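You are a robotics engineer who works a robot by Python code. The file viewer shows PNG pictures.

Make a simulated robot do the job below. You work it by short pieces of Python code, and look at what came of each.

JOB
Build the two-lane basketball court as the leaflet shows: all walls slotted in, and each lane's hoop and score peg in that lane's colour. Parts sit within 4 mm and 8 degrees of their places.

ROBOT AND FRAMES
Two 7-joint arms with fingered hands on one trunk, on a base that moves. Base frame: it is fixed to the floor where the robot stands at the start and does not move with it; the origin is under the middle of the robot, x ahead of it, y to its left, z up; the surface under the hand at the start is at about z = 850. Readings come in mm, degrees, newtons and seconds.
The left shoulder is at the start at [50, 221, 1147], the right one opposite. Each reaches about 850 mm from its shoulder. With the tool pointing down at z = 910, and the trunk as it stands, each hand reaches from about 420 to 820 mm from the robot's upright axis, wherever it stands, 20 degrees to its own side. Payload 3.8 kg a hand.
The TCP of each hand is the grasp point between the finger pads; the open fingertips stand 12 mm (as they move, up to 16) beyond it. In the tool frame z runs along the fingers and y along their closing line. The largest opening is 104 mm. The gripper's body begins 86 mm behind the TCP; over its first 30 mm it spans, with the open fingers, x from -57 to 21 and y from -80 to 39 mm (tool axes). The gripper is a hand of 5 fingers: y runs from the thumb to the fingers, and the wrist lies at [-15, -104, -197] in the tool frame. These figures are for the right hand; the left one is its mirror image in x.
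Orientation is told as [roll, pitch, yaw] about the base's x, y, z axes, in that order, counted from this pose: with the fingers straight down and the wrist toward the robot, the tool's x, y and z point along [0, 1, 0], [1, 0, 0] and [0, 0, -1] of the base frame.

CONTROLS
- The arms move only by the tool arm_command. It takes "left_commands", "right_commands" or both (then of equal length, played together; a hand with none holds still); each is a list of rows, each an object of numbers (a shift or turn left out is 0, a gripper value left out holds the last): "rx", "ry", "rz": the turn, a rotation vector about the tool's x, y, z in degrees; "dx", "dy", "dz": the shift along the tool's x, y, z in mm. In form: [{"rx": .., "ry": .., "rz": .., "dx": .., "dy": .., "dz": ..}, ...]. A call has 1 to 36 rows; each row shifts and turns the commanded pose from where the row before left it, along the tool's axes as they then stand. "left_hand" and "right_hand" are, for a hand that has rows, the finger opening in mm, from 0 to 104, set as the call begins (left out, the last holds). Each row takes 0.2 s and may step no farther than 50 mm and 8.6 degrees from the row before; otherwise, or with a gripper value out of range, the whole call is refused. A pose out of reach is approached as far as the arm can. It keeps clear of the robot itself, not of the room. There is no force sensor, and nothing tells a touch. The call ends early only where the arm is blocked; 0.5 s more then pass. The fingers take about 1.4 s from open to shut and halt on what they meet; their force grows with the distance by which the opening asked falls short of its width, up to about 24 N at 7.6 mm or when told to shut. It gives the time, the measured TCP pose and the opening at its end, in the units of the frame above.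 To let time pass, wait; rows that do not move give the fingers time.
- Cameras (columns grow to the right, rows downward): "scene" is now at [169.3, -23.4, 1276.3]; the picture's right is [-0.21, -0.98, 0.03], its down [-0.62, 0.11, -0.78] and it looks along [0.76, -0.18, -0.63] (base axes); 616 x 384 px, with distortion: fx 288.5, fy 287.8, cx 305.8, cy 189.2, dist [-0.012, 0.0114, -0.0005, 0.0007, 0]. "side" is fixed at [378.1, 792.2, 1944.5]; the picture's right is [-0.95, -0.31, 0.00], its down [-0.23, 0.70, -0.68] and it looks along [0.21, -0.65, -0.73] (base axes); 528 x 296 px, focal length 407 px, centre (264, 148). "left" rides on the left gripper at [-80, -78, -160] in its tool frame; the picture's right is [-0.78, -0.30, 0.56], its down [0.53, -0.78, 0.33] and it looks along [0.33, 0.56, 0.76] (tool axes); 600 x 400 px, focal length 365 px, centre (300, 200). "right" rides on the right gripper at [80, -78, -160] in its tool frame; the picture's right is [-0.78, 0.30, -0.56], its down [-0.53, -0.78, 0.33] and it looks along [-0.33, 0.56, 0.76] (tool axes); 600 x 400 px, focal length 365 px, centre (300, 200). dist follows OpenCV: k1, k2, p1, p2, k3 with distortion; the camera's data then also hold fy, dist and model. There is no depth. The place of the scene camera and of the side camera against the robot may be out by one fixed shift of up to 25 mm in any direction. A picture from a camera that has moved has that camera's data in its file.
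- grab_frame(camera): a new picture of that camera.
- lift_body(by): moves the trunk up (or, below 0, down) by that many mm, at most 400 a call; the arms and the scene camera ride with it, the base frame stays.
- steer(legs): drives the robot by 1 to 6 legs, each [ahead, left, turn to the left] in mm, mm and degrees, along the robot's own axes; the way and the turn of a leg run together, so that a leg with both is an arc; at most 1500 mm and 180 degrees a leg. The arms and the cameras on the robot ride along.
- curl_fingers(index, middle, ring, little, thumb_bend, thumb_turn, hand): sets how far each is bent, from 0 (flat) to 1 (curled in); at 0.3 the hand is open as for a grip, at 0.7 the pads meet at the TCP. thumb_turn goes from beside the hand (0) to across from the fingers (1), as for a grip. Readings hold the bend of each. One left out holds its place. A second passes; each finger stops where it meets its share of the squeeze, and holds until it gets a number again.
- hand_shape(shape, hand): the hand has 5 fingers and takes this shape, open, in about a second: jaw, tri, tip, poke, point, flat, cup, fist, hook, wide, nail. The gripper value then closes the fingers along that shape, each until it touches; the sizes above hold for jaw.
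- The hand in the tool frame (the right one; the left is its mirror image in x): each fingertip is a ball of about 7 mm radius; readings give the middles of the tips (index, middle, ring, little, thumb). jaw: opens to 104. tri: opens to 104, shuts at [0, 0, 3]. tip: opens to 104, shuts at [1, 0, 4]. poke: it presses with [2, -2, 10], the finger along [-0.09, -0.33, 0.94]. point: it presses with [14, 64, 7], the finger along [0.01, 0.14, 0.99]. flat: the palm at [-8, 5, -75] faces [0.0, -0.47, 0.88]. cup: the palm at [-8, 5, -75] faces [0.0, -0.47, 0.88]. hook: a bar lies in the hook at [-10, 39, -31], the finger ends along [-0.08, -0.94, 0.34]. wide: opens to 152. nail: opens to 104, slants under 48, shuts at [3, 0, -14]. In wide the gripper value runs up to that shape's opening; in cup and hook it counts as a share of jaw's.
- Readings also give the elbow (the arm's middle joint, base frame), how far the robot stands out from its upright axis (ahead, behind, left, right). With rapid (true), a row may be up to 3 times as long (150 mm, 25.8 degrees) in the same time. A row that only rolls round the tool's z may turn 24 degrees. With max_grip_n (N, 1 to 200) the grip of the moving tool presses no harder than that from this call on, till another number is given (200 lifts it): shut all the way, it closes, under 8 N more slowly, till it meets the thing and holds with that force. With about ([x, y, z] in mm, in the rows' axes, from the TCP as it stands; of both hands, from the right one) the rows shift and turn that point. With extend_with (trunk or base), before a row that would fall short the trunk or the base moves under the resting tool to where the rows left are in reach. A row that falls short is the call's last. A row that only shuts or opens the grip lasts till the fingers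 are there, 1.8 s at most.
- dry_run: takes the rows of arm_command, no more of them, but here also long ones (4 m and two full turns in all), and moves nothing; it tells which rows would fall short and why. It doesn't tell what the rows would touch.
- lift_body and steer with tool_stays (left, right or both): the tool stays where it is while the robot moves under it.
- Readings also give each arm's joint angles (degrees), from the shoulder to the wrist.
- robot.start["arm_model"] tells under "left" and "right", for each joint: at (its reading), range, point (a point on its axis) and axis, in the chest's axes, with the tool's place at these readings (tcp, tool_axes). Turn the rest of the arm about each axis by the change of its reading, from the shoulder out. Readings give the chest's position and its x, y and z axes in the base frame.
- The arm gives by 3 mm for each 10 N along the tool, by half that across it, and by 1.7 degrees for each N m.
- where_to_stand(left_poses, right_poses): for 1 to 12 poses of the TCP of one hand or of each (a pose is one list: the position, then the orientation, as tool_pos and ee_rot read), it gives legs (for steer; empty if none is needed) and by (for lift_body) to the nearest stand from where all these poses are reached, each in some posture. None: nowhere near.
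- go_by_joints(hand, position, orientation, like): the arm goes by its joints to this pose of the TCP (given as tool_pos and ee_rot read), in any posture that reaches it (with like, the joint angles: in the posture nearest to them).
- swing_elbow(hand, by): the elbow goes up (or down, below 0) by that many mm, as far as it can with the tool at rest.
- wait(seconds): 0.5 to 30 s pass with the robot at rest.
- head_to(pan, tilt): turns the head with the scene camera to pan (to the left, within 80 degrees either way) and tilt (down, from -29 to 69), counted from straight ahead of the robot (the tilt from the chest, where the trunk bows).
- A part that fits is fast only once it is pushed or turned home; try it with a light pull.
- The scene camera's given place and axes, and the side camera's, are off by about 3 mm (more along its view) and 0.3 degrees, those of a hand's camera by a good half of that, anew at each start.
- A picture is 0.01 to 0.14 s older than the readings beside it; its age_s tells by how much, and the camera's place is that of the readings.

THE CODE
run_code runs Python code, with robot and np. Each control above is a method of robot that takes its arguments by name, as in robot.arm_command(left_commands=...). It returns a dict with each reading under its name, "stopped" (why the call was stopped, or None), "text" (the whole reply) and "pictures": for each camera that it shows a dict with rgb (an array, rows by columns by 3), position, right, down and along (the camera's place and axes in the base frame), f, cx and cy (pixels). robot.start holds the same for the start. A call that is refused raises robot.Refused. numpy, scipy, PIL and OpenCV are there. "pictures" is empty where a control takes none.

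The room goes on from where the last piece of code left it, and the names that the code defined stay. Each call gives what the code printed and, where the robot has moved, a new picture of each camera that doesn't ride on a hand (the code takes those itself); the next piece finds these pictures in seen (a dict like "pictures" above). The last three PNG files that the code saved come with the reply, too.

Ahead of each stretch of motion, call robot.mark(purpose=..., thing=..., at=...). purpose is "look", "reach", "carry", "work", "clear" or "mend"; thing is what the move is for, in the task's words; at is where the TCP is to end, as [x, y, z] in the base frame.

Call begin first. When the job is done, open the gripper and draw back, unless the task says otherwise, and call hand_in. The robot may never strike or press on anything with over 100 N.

Request:
begin()

```text
The code runs in /workdir/runs/start0.
time_s: 0.0
left_tool_pos: [593.2, 60.9, 1109.6]
left_ee_rot: [0.0, 0.0, 0.0]
left_gripper_width: 103.7
left_shape: jaw
left_bend: [0.3, 0.3, 0.3, 0.3, 0.3, 0.97]
left_fingertips: [[-5.8, 57.8, 3.2], [11.1, 59.2, 4.3], [27.7, 60.3, -0.6], [43.2, 56.5, -18.8], [0.1, -58.8, 3.1]]
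left_joint angles: [80.0, 10.5, -35.9, 87.8, 29.1, -110.2, 37.3]
left_elbow: [330.1, 258.7, 1080.5]
right_tool_pos: [460.0, -379.6, 1176.9]
right_ee_rot: [0.1, 0.1, 0.1]
right_gripper_width: 103.6
right_shape: jaw
right_bend: [0.3, 0.3, 0.3, 0.3, 0.3, 0.97]
right_fingertips: [[5.9, 57.8, 2.9], [-11.6, 59.0, 3.5], [-28.4, 58.5, 0.0], [-42.8, 56.6, -19.0], [0.1, -58.9, 1.7]]
right_joint angles: [69.2, 62.7, -9.8, 106.8, 69.6, -112.0, 20.9]
right_elbow: [186.2, -479.7, 1107.6]
trunk travel left (down, up): [-225.0, 231.0]
robot x, y, heading: [1.2, -1.5, 0.2]
stands out: [669.0, 319.0, 329.0, 553.0]
chest position: [10.8, 0.4, 1152.1]
chest axes: [[0.99, 0.0, -0.1411], [0.0, 1.0, 0.0001], [0.1411, -0.0001, 0.99]]
head pan, tilt: [-12.0, 31.0]
at 0 s; pictures: scene, side
```

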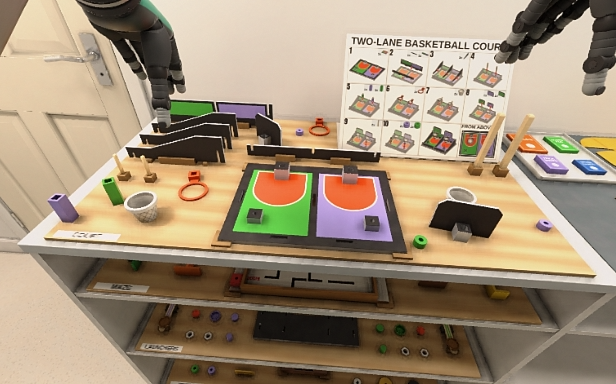

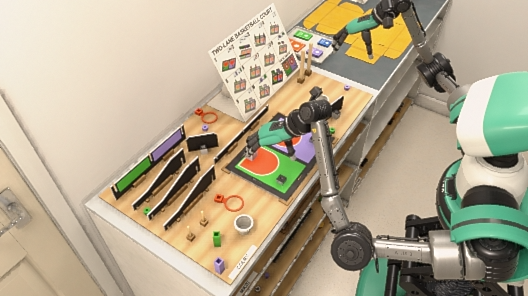

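```python
from PIL import Image
import cv2, os
print(os.getcwd())
print(robot.start.keys())
print(robot.start["arm_model"])
def save(img,name,scale=1):
    im=Image.fromarray(img)
    if scale!=1: im=im.resize((int(im.width*scale),int(im.height*scale)),Image.LANCZOS)
    im.save(name)
P={}
for c in ["scene","side","left","right"]:
    r=robot.grab_frame(camera=c)
    P[c]=r["pictures"][c]
    print(c,{k:v for k,v in P[c].items() if k!='rgb'})
save(P['scene']['rgb'],'scene0.png',3)
save(P['left']['rgb'],'left0.png',2)
save(P['right']['rgb'],'right0.png',2)
```

```text
/workdir/runs/start0
dict_keys(['stopped', 'text', 'time_s', 'left_tool_pos', 'left_ee_rot', 'left_gripper_width', 'left_shape', 'left_bend', 'left_fingertips', 'left_joint angles', 'left_elbow', 'right_tool_pos', 'right_ee_rot', 'right_gripper_width', 'right_shape', 'right_bend', 'right_fingertips', 'right_joint angles', 'right_elbow', 'trunk travel left (down, up)', 'robot x, y, heading', 'stands out', 'chest position', 'chest axes', 'head pan, tilt', 'pictures', 'arm_model'])
{'left': {'at': [80.01, 10.49, -35.88, 87.81, 29.09, -110.19, 37.3], 'range': [[-66.0, 170.0], [-23.0, 147.0], [-147.0, 147.0], [2.0, 144.0], [-164.0, 164.0], [-115.0, 115.0], [-172.0, 172.0]], 'point': [[39.6, 152.2, 0.2], [39.6, 221.2, 0.2], [124.5, 237.2, -14.7], [329.7, 257.3, -26.5], [387.7, 203.7, 48.6], [450.7, 76.8, 220.9], [489.6, 76.8, 182.1]], 'axis': [[0.0, -1.0, 0.0001], [0.1733, 0.0001, 0.9849], [-0.9684, -0.1821, 0.1704], [0.0437, -0.7967, -0.6028], [-0.2824, 0.5689, -0.7724], [-0.4277, -0.7954, -0.4295], [-0.7084, -0.0001, 0.7058]], 'slides': [False, False, False, False, False, False, False], 'tcp': [581.9, 61.8, 40.4], 'tool_axes': [[0.0, 1.0, 0.0002], [0.99, 0.0, 0.141], [0.141, 0.0002, -0.99]]}, 'right': {'at': [69.18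, 62.72, -9.76, 106.76, 69.58, -111.99, 20.87], 'range': [[-66.0, 170.0], [-23.0, 147.0], [-147.0, 147.0], [2.0, 144.0], [-164.0, 164.0], [-115.0, 115.0], [-172.0, 172.0]], 'point': [[39.6, -152.0, 0.2], [39.6, -221.0, 0.2], [77.2, -298.9, -14.0], [179.3, -478.2, -21.6], [232.0, -468.0, 73.3], [309.2, -394.3, 269.1], [348.2, -394.2, 230.2]], 'axis': [[0.0, -1.0, 0.0001], [-0.3551, -0.0001, -0.9348], [0.4285, -0.8888, -0.1627], [-0.7586, -0.4517, 0.4696], [0.3465, 0.3308, 0.8778], [0.2524, -0.9341, 0.2524], [0.7079, 0.0005, -0.7063]], 'slides': [False, False, False, False, False, False, False], 'tcp': [440.3, -379.2, 88.5], 'tool_axes': [[-0.0009, 1.0, -0.0002], [0.9901, 0.0009, 0.1403], [0.1403, -0.0001, -0.9901]]}}
scene {'position': array([ 169.3,  -23.4, 1276.3]), 'right': array([-0.2064, -0.978 ,  0.0293]), 'down': array([-0.6193,  0.1074, -0.7778]), 'along': array([ 0.7575, -0.1787, -0.6279]), 'f': 288.5, 'cx': 305.8, 'cy': 189.2, 'fy': 287.8, 'dist': array([-0.012 ,  0.0114, -0.0005,  0.0007,  0.    ]), 'model': 'radial', 'age_s': 0.022}
side {'position': array([ 378.1,  792.2, 1944.5]), 'right': array([-0.9492, -0.3147,  0.    ]), 'down': array([-0.2306,  0.6955, -0.6805]), 'along': array([ 0.2142, -0.646 , -0.7327]), 'f': 406.6, 'cx': 264.0, 'cy': 148.0, 'age_s': 0.037}
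left {'position': array([ 515.8,  -19.4, 1270.3]), 'right': array([-0.2973, -0.7756, -0.5567]), 'down': array([-0.7769,  0.5356, -0.3313]), 'along': array([ 0.5551,  0.334 , -0.7618]), 'f': 365.2, 'cx': 300.0, 'cy': 200.0, 'age_s': 0.039}
right {'position': array([ 381.9, -299.7, 1337.2]), 'right': array([ 0.2968, -0.7754,  0.5574]), 'down': array([-0.776 , -0.536 , -0.3325]), 'along': array([ 0.5566, -0.3339, -0.7608]), 'f': 365.2, 'cx': 300.0, 'cy': 200.0, 'age_s': 0.047}
at 0 s; pictures: scene0.png, left0.png, right0.png
```

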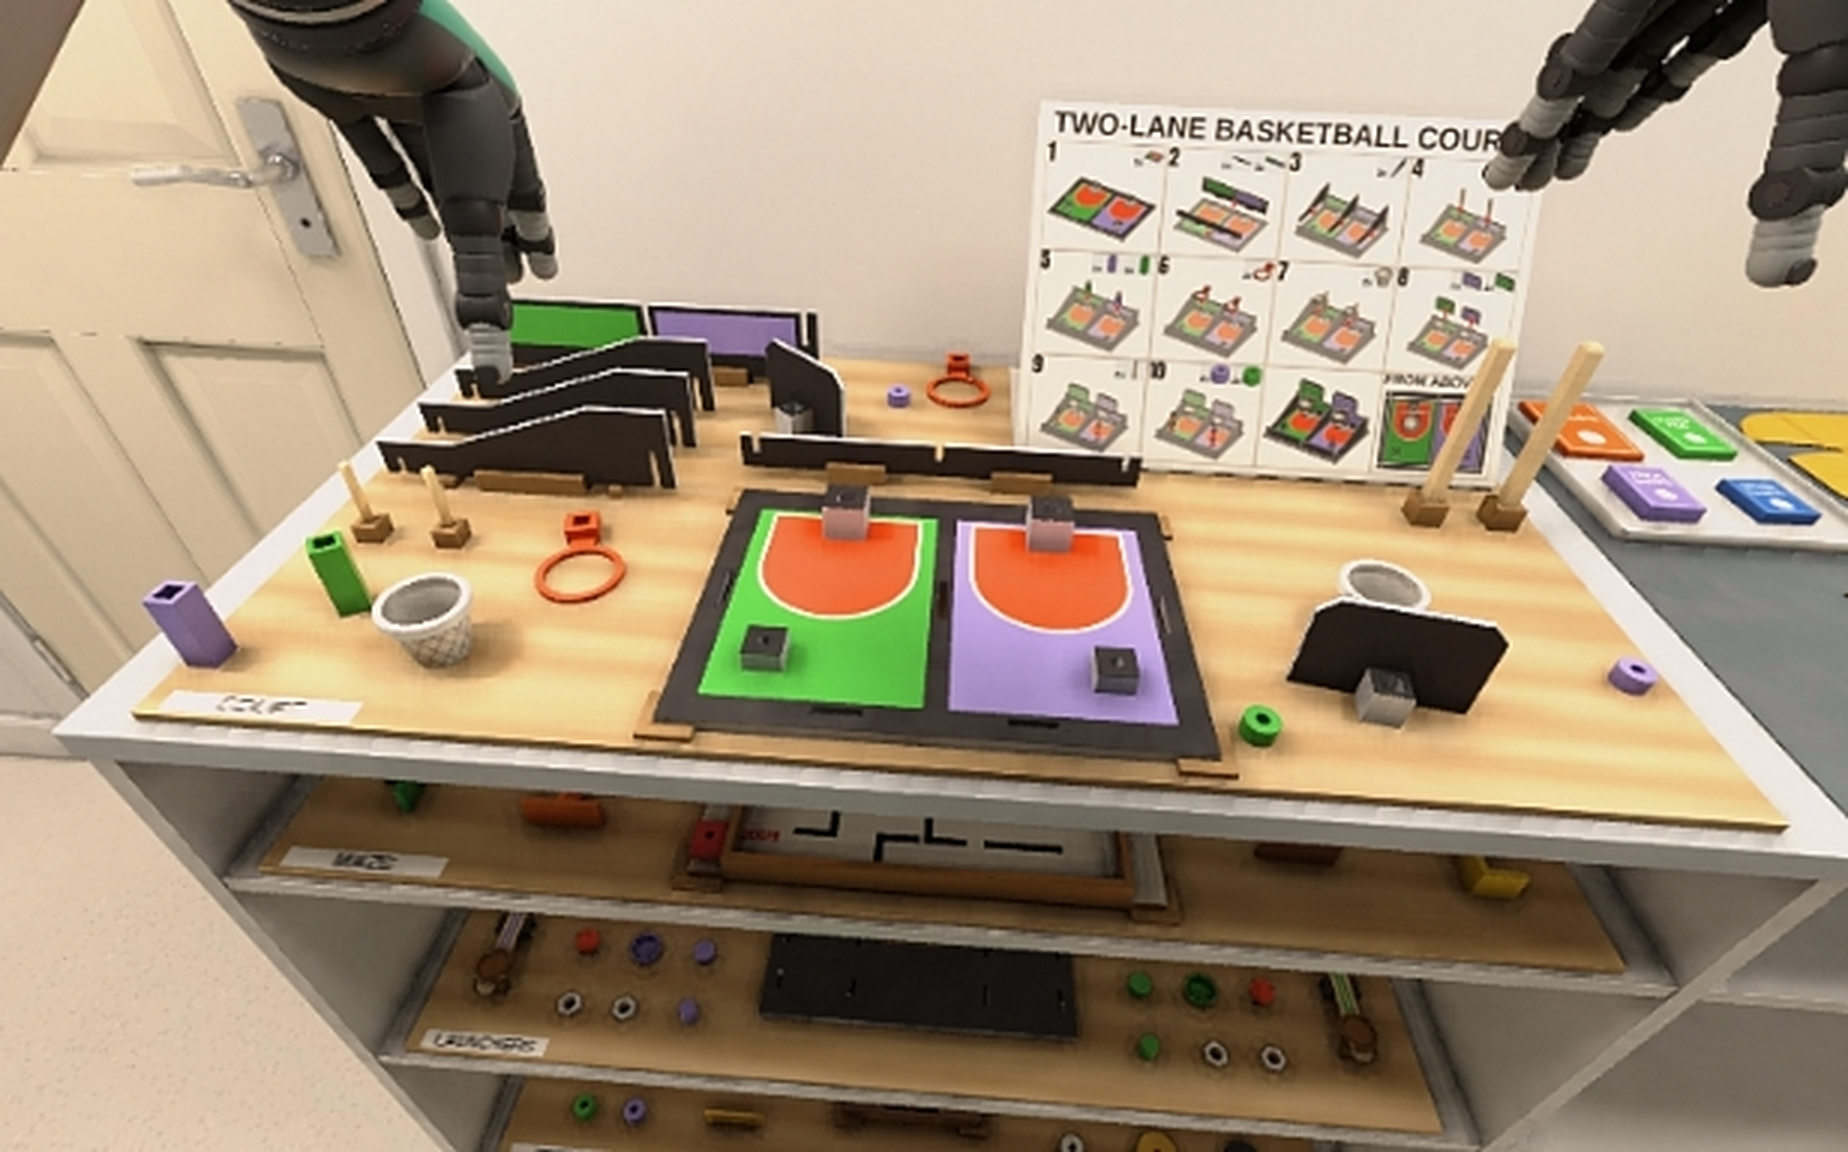

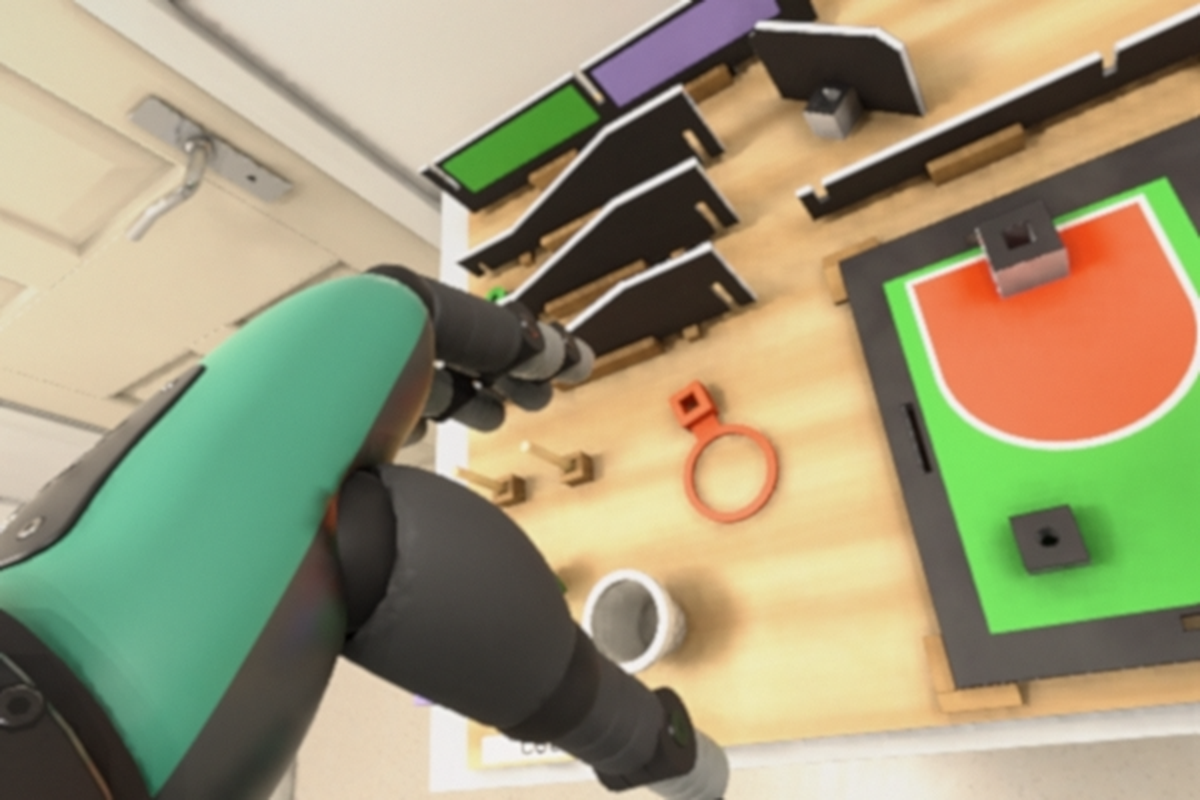

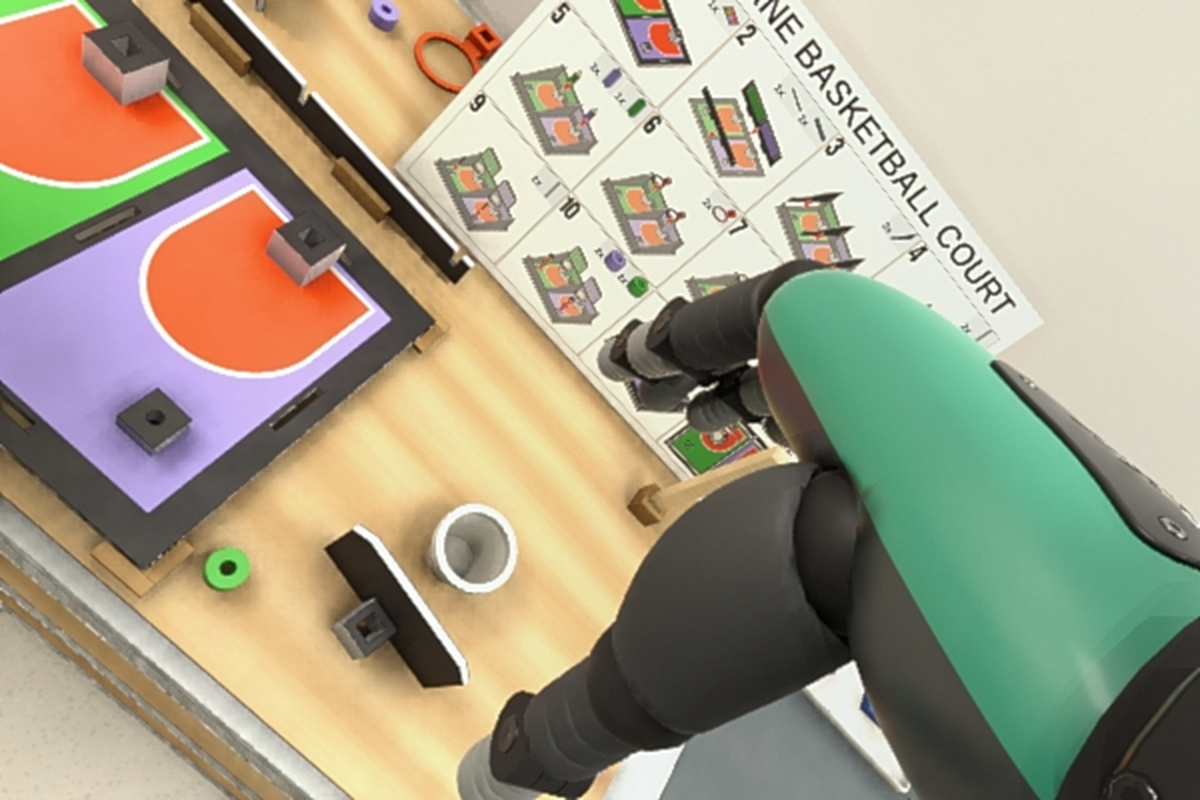

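```python
def crop(img,box,name,scale):
    x0,y0,x1,y1=box
    im=Image.fromarray(img[y0:y1,x0:x1]).resize((int((x1-x0)*scale),int((y1-y0)*scale)),Image.BICUBIC)
    im.save(name)
crop(P['scene']['rgb'],(335,28,520,168),'leaf_scene.png',9)
crop(P['right']['rgb'],(190,0,530,250),'leaf_right.png',5)
crop(P['side']['rgb'],(70,0,400,296),'side0.png',4.5)
```

```text
at 0 s; pictures: leaf_scene.png, leaf_right.png, side0.png
```

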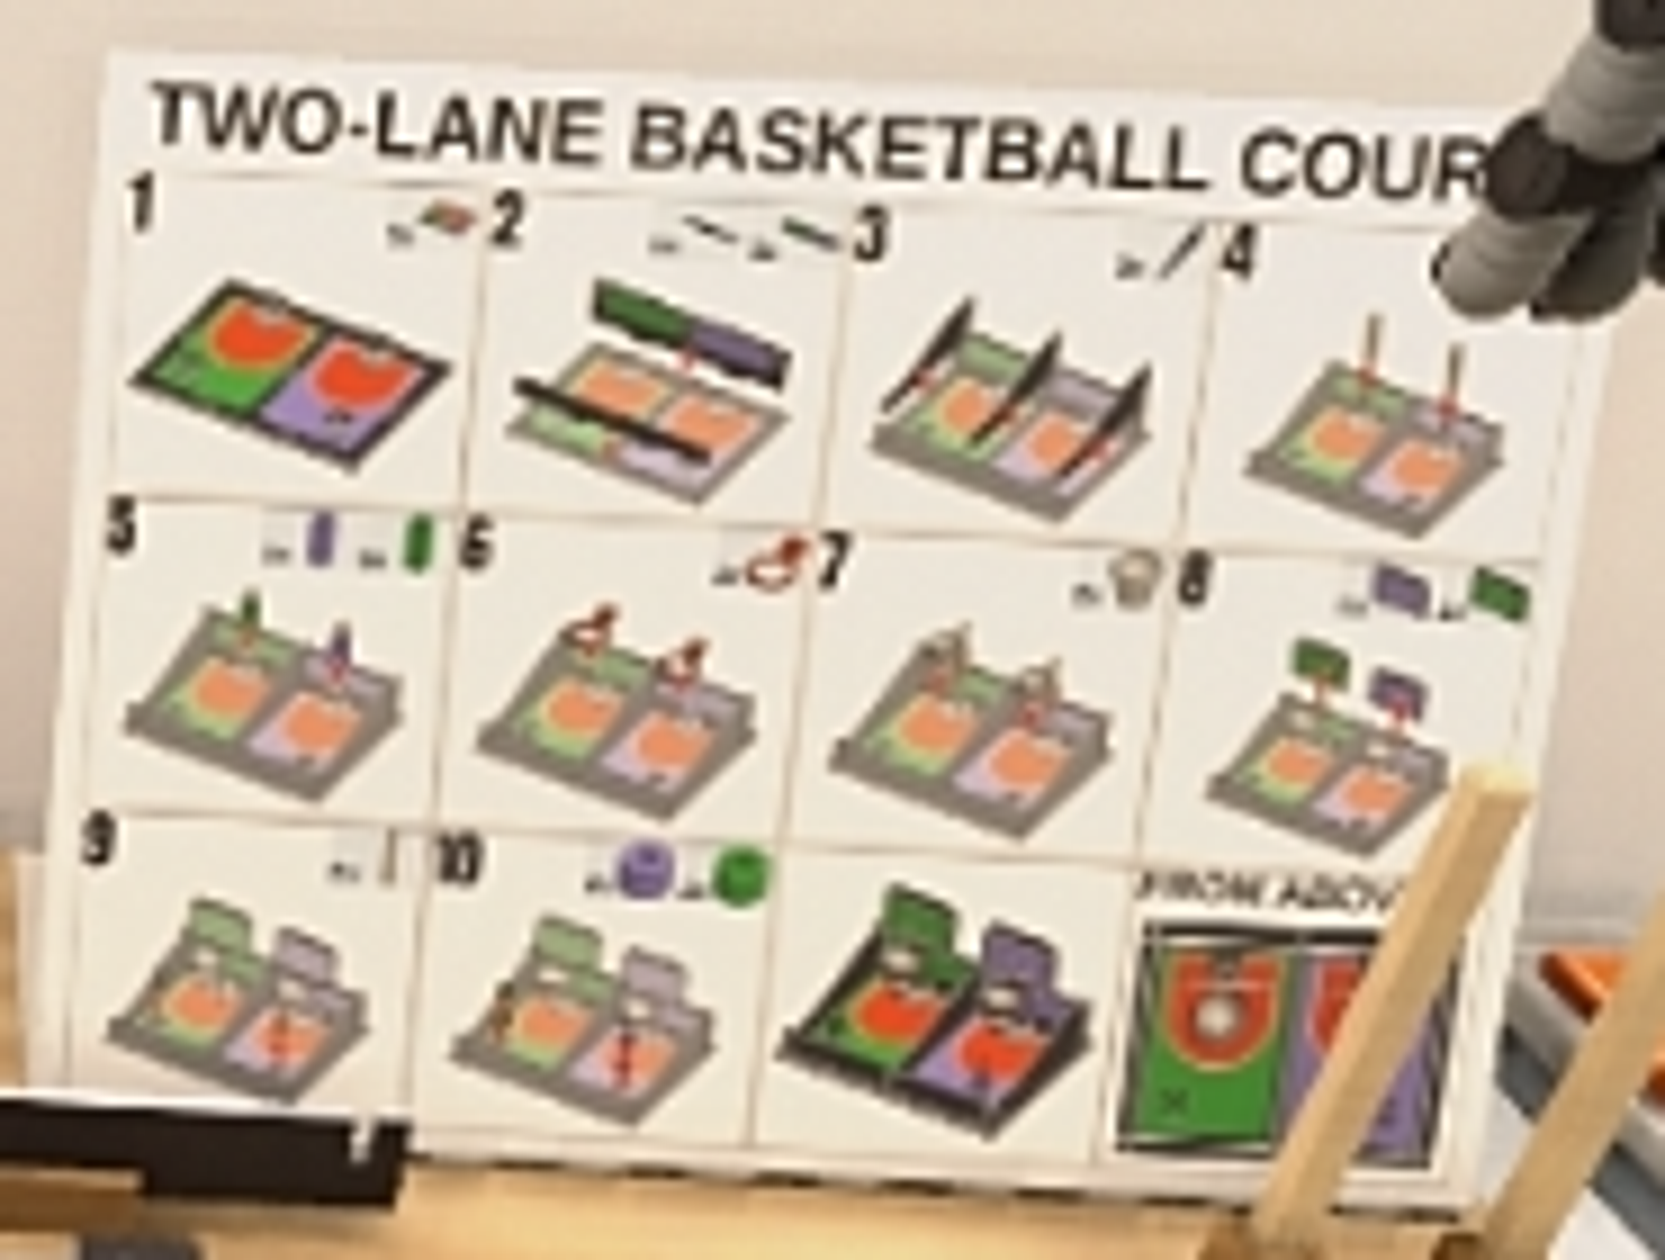

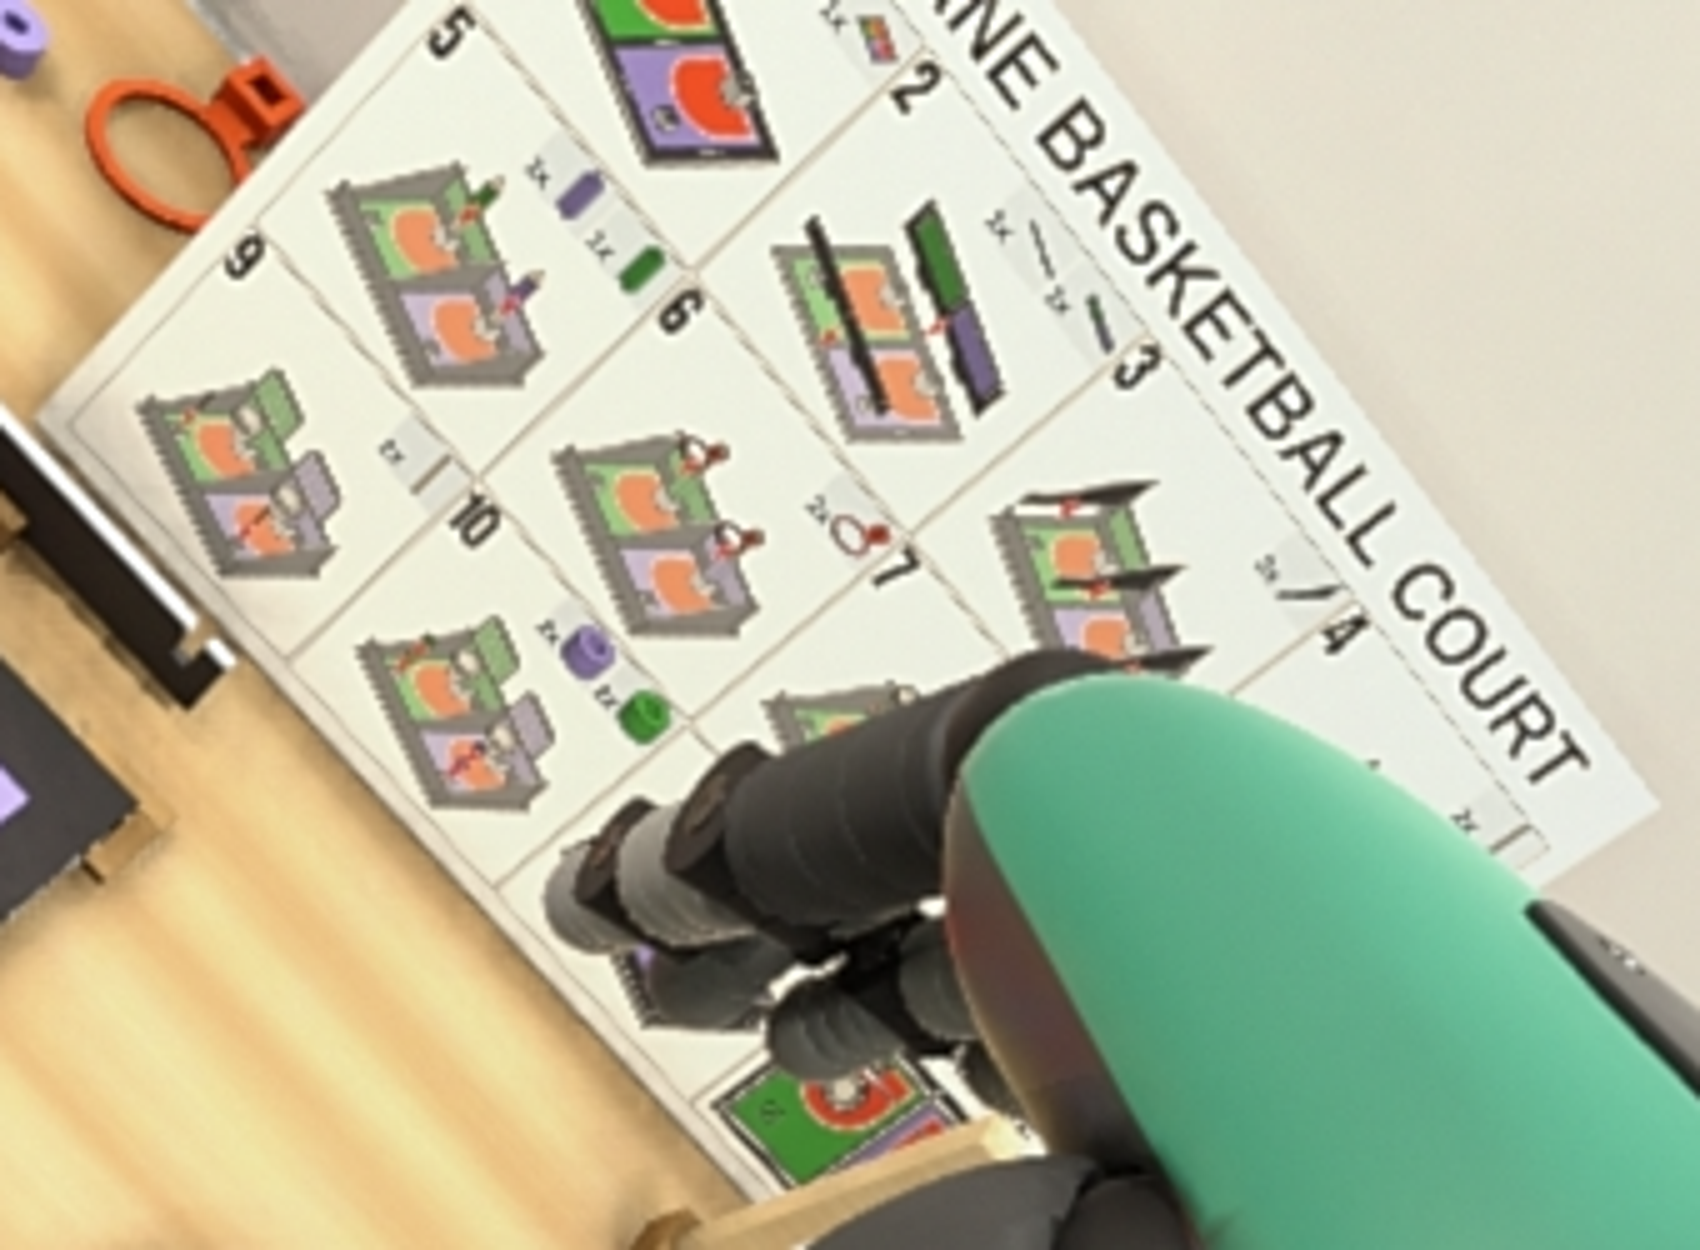

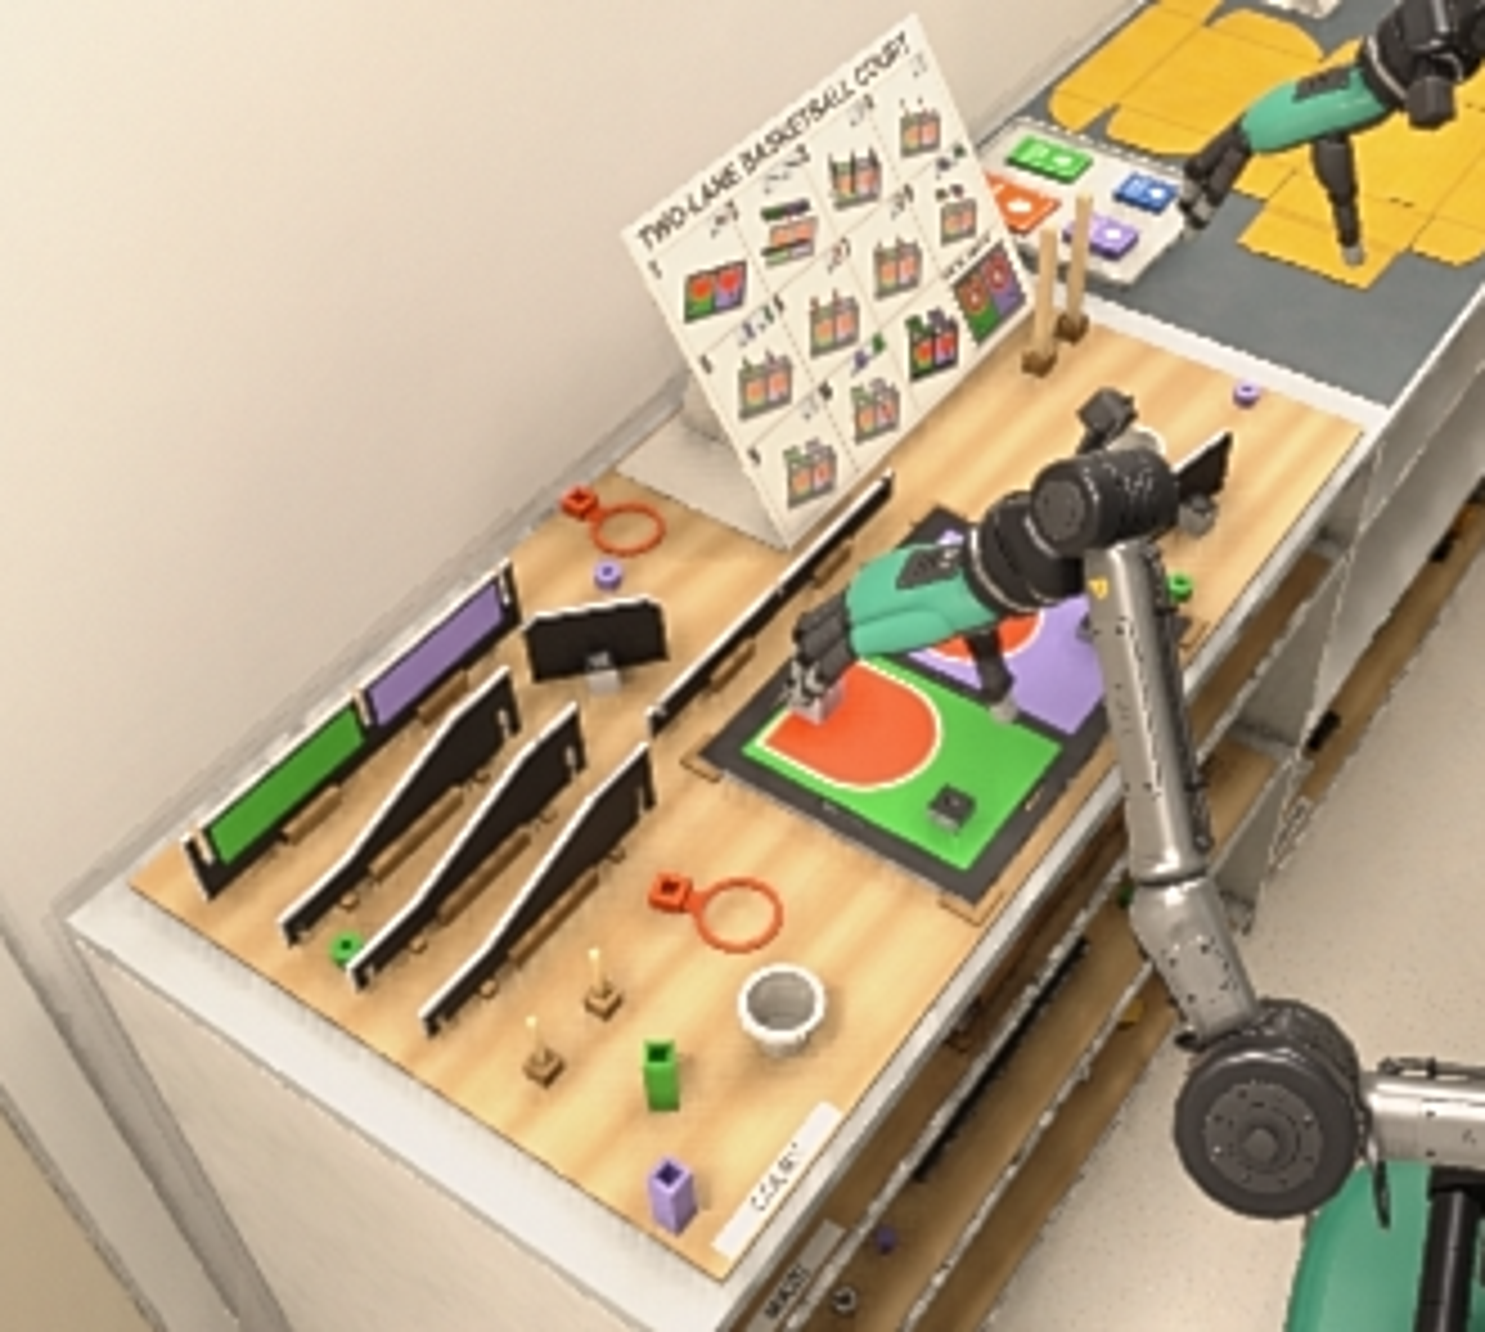

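```python
lib = r'''
import numpy as np, cv2
from PIL import Image, ImageDraw
from scipy.spatial.transform import Rotation as Rot
from scipy.optimize import least_squares
def camR(c):
    R=np.array([c['right'],c['down'],c['along']],float)
    u,s,vt=np.linalg.svd(R); return u@vt
def Kof(c): return np.array([[c['f'],0,c['cx']],[0,c.get('fy',c['f']),c['cy']],[0,0,1.]])
def proj(c,X):
    X=np.atleast_2d(np.array(X,float))
    q=(X-c['position'])@camR(c).T
    x=q[:,0]/q[:,2]; y=q[:,1]/q[:,2]
    if 'dist' in c:
        k1,k2,p1,p2,k3=c['dist']; r2=x*x+y*y
        g=1+k1*r2+k2*r2**2+k3*r2**3
        x,y=x*g+2*p1*x*y+p2*(r2+2*x*x), y*g+p1*(r2+2*y*y)+2*p2*x*y
    return np.stack([c['f']*x+c['cx'],c.get('fy',c['f'])*y+c['cy']],1)
def ray(c,uv):
    uv=np.atleast_2d(np.array(uv,float))
    if 'dist' in c:
        n=cv2.undistortPoints(uv.reshape(-1,1,2),Kof(c),np.array(c['dist'],float)).reshape(-1,2)
    else:
        n=(uv-[c['cx'],c['cy']])/c['f']
    d=np.c_[n,np.ones(len(n))]@camR(c)
    return d/np.linalg.norm(d,axis=1)[:,None]
def atz(c,uv,z):
    d=ray(c,uv); t=(z-c['position'][2])/d[:,2]
    return np.squeeze(c['position']+d*t[:,None])
def atplane(c,uv,p0,n):
    d=ray(c,uv); n=np.array(n,float); t=((np.array(p0)-c['position'])@n)/(d@n)
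    return np.squeeze(c['position']+d*t[:,None])
def tri(obs):
    A=np.zeros((3,3)); b=np.zeros(3)
    for c,uv in obs:
        d=ray(c,uv)[0]; M=np.eye(3)-np.outer(d,d); A+=M; b+=M@c['position']
    X=np.linalg.solve(A,b)
    return X,[np.round(proj(c,X)[0]-uv,2) for c,uv in obs]
# pixel convention: continuous coordinates, pixel i spans [i,i+1) (PO=0.5) 
PO=0.5
def sample(c,uv,shape,interp=cv2.INTER_CUBIC):
    m=(uv-PO).astype(np.float32).reshape(shape+(2,))
    return cv2.remap(c['rgb'],m[...,0],m[...,1],interp)
def ortho(c,z,xr,yr,s=2,grid=50,name=None,pts=None,lines=None):
    xs=xr[1]-(np.arange(int((xr[1]-xr[0])*s))+.5)/s; ys=yr[1]-(np.arange(int((yr[1]-yr[0])*s))+.5)/s
    Y,X=np.meshgrid(ys,xs)
    W=np.c_[X.ravel(),Y.ravel(),np.full(X.size,z)]
    uv=proj(c,W)
    uv[((W-c['position'])@c['along'])<1]=-100
    im=Image.fromarray(sample(c,uv,X.shape))
    d=ImageDraw.Draw(im,'RGBA')
    if grid:
        for x in np.arange(np.ceil(xr[0]/grid)*grid,xr[1],grid):
            r=(xr[1]-x)*s; d.line([(0,r),(im.width,r)],fill=(0,200,255,110)); d.text((2,r),'%g'%x,fill=(0,0,255,255))
        for y in np.arange(np.ceil(yr[0]/grid)*grid,yr[1],grid):
            r=(yr[1]-y)*s; d.line([(r,0),(r,im.height)],fill=(0,200,255,110)); d.text((r+2,2),'%g'%y,fill=(0,0,255,255))
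    if pts is not None:
        for p in pts:
            u=(yr[1]-p[1])*s; v=(xr[1]-p[0])*s
            d.line([(u-5,v),(u+5,v)],fill=(255,0,255,255)); d.line([(u,v-5),(u,v+5)],fill=(255,0,255,255))
    if lines is not None:
        for L in lines:
            d.line([((yr[1]-p[1])*s,(xr[1]-p[0])*s) for p in L],fill=(255,0,255,200))
    if name: im.save(name)
    return im
def zoom(c,box,s,name=None,grid=10,pts=None,lines=None,gamma=1.0):
    x0,y0,x1,y1=[int(v) for v in box]
    rgb=c['rgb']
    if gamma!=1: rgb=(255*(rgb/255.)**gamma).astype(np.uint8)
    im=Image.fromarray(rgb).crop((x0,y0,x1,y1)).resize((int((x1-x0)*s),int((y1-y0)*s)),Image.BICUBIC)
    d=ImageDraw.Draw(im,'RGBA')
    if grid:
        for x in range(int(np.ceil(x0/grid)*grid),x1,grid):
            d.line([((x-x0)*s,0),((x-x0)*s,im.height)],fill=(0,200,255,60)); d.text(((x-x0)*s+2,2),str(x),fill=(0,120,255,255))
        for y in range(int(np.ceil(y0/grid)*grid),y1,grid):
            d.line([(0,(y-y0)*s),(im.width,(y-y0)*s)],fill=(0,200,255,60)); d.text((2,(y-y0)*s+2),str(y),fill=(0,120,255,255))
    if pts is not None and len(pts):
        for u,v in (proj(c,pts)-[x0,y0])*s:
            d.line([(u-5,v),(u+5,v)],fill=(255,0,255,255)); d.line([(u,v-5),(u,v+5)],fill=(255,0,255,255))
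    if lines is not None:
        for L in lines:
            d.line([tuple(p) for p in (proj(c,L)-[x0,y0])*s],fill=(0,255,255,200))
    if name: im.save(name)
    return im
def hcat(ims,name,vert=False):
    if vert:
        W=max(i.width for i in ims); H=sum(i.height+4 for i in ims)
    else:
        W=sum(i.width+4 for i in ims); H=max(i.height for i in ims)
    o=Image.new('RGB',(W,H),(255,255,255)); p=0
    for i in ims:
        o.paste(i,(0,p) if vert else (p,0)); p+=(i.height if vert else i.width)+4
    if name: o.save(name)
    return o
R0=np.array([[0,1,0],[1,0,0],[0,0,-1.]]).T
def rpy2R(r): return Rot.from_euler('xyz',r,degrees=True).as_matrix()@R0
def R2rpy(R): return Rot.from_matrix(R@R0.T).as_euler('xyz',degrees=True)
'''
open('lib.py','w').write(lib); exec(lib)
np.set_printoptions(precision=2,suppress=True,linewidth=160)
ortho(P['scene'],850,(300,900),(-600,450),1.7,50,'o_scene.png')
ortho(P['left'],850,(300,900),(-250,450),2,50,'o_left.png')
ortho(P['right'],850,(300,900),(-600,100),2,50,'o_right.png')
```

```text
at 0 s; pictures: o_scene.png, o_left.png, o_right.png
```

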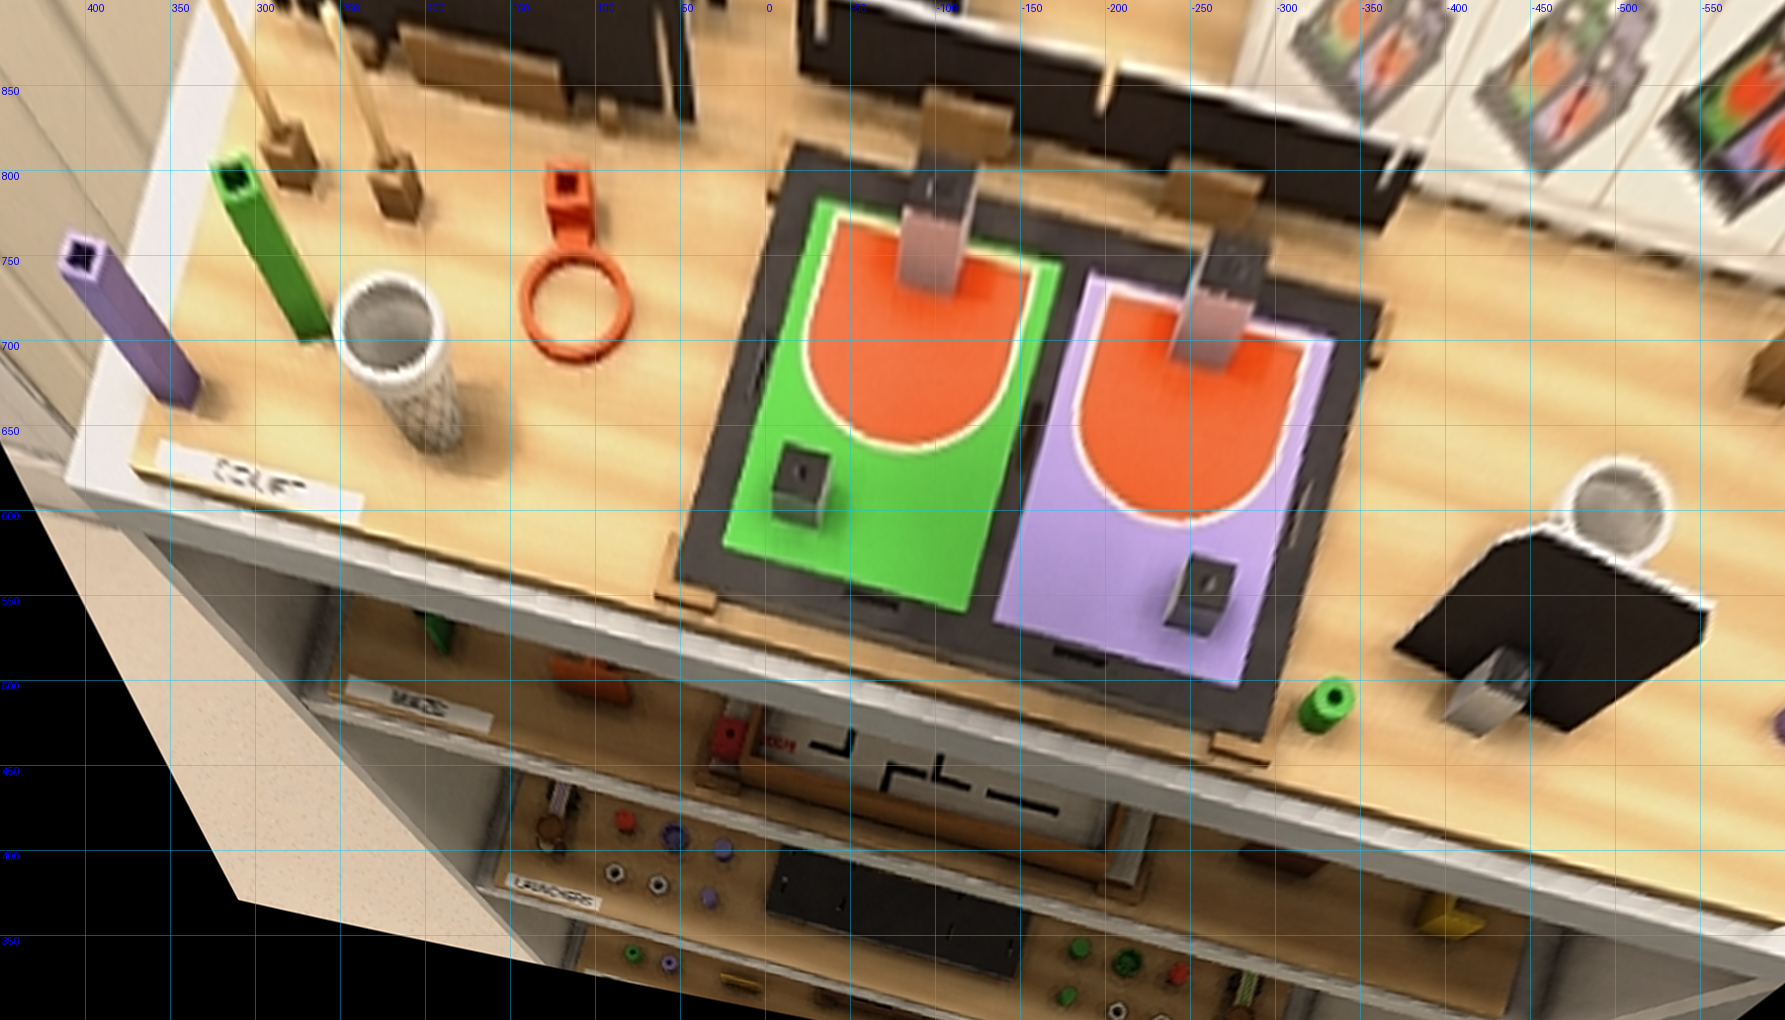

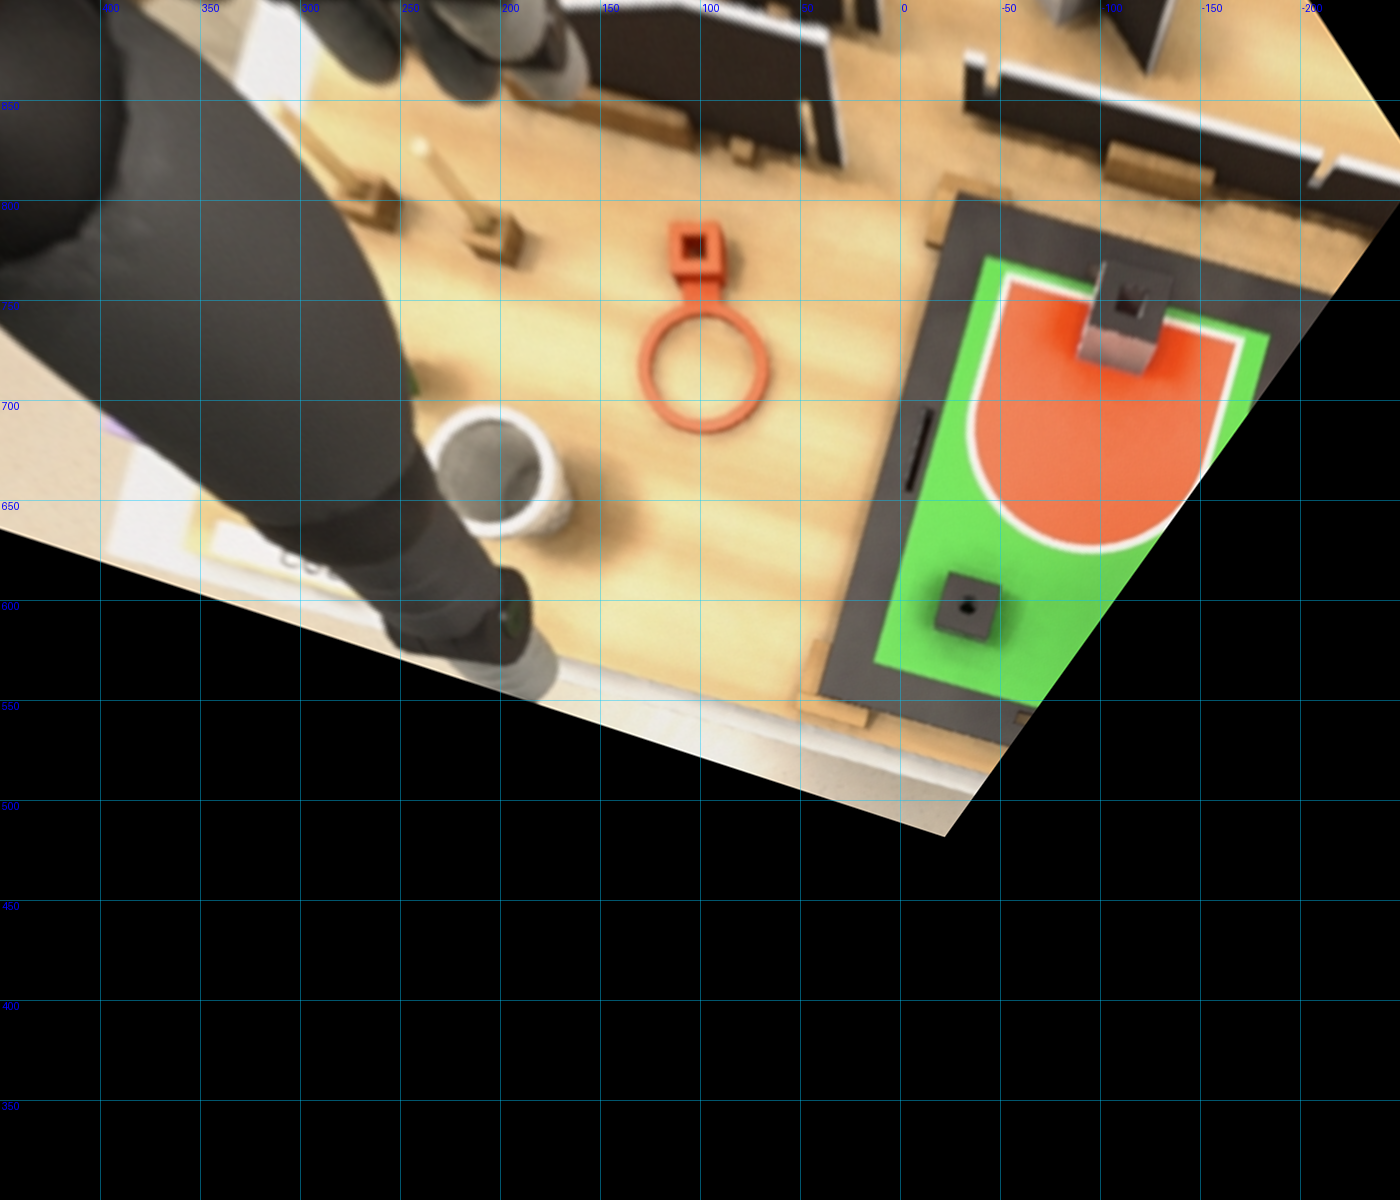

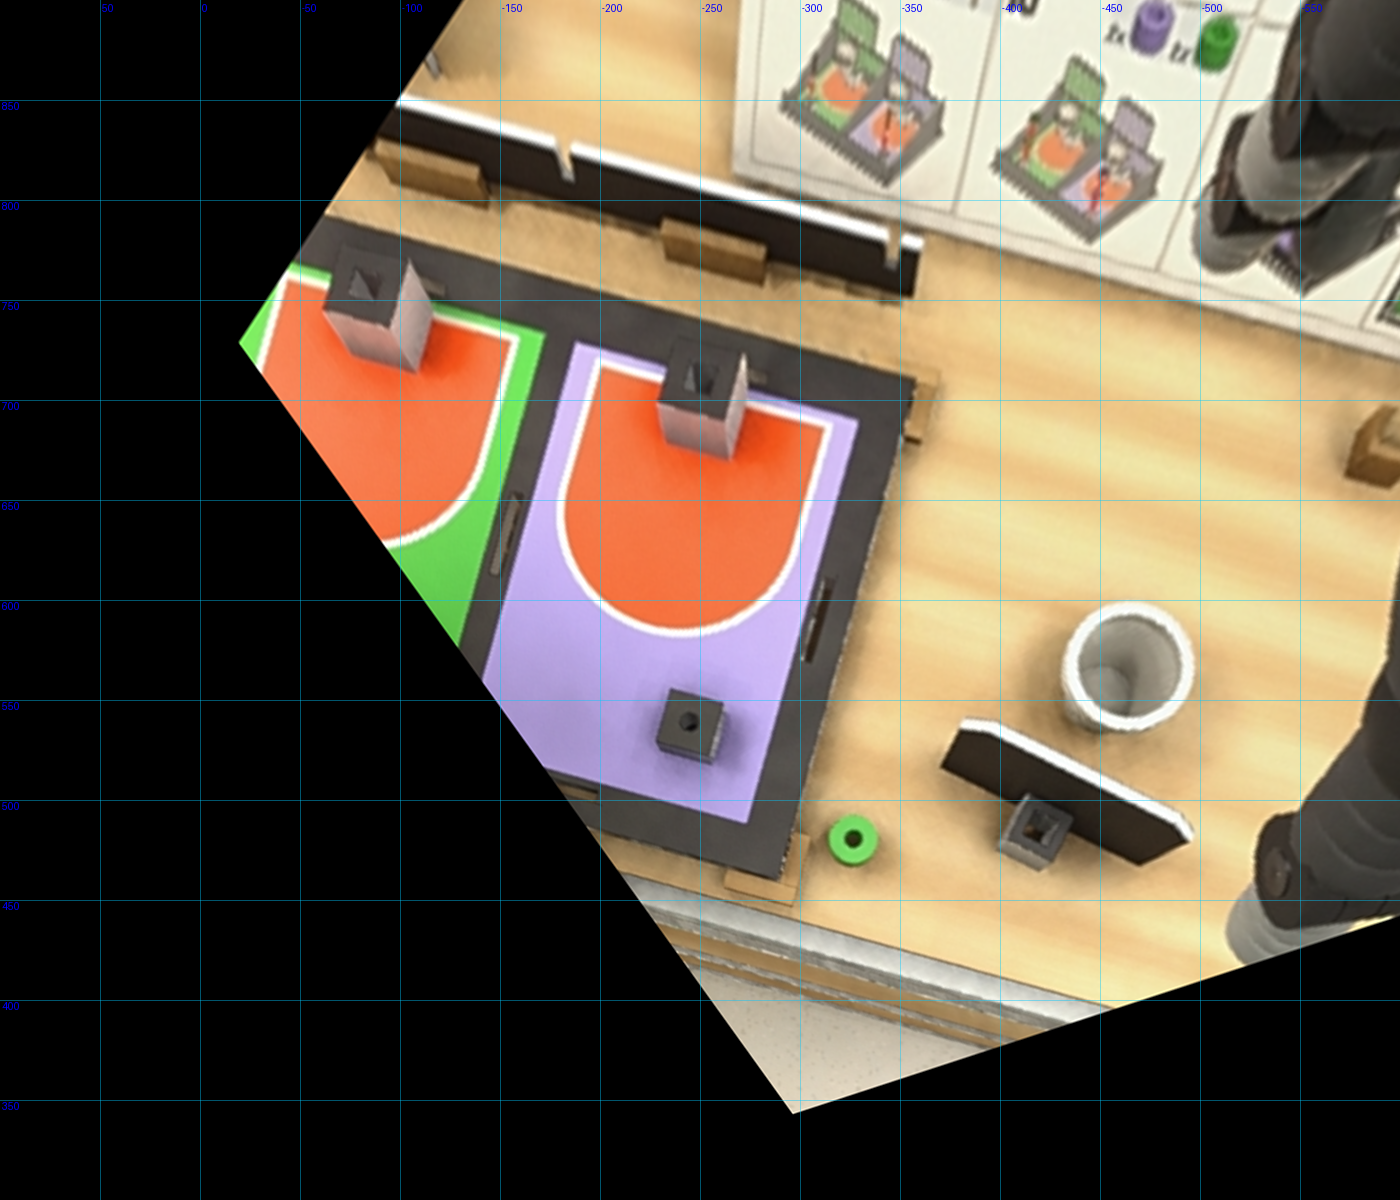

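```python
zoom(P['left'],(400,70,600,370),5,'z1.png',gamma=0.7)
zoom(P['right'],(0,0,250,310),5,'z2.png',gamma=0.7)
zoom(P['scene'],(205,135,420,265),8,'z3.png',gamma=0.7)
```

```text
at 0 s; pictures: z1.png, z2.png, z3.png
```

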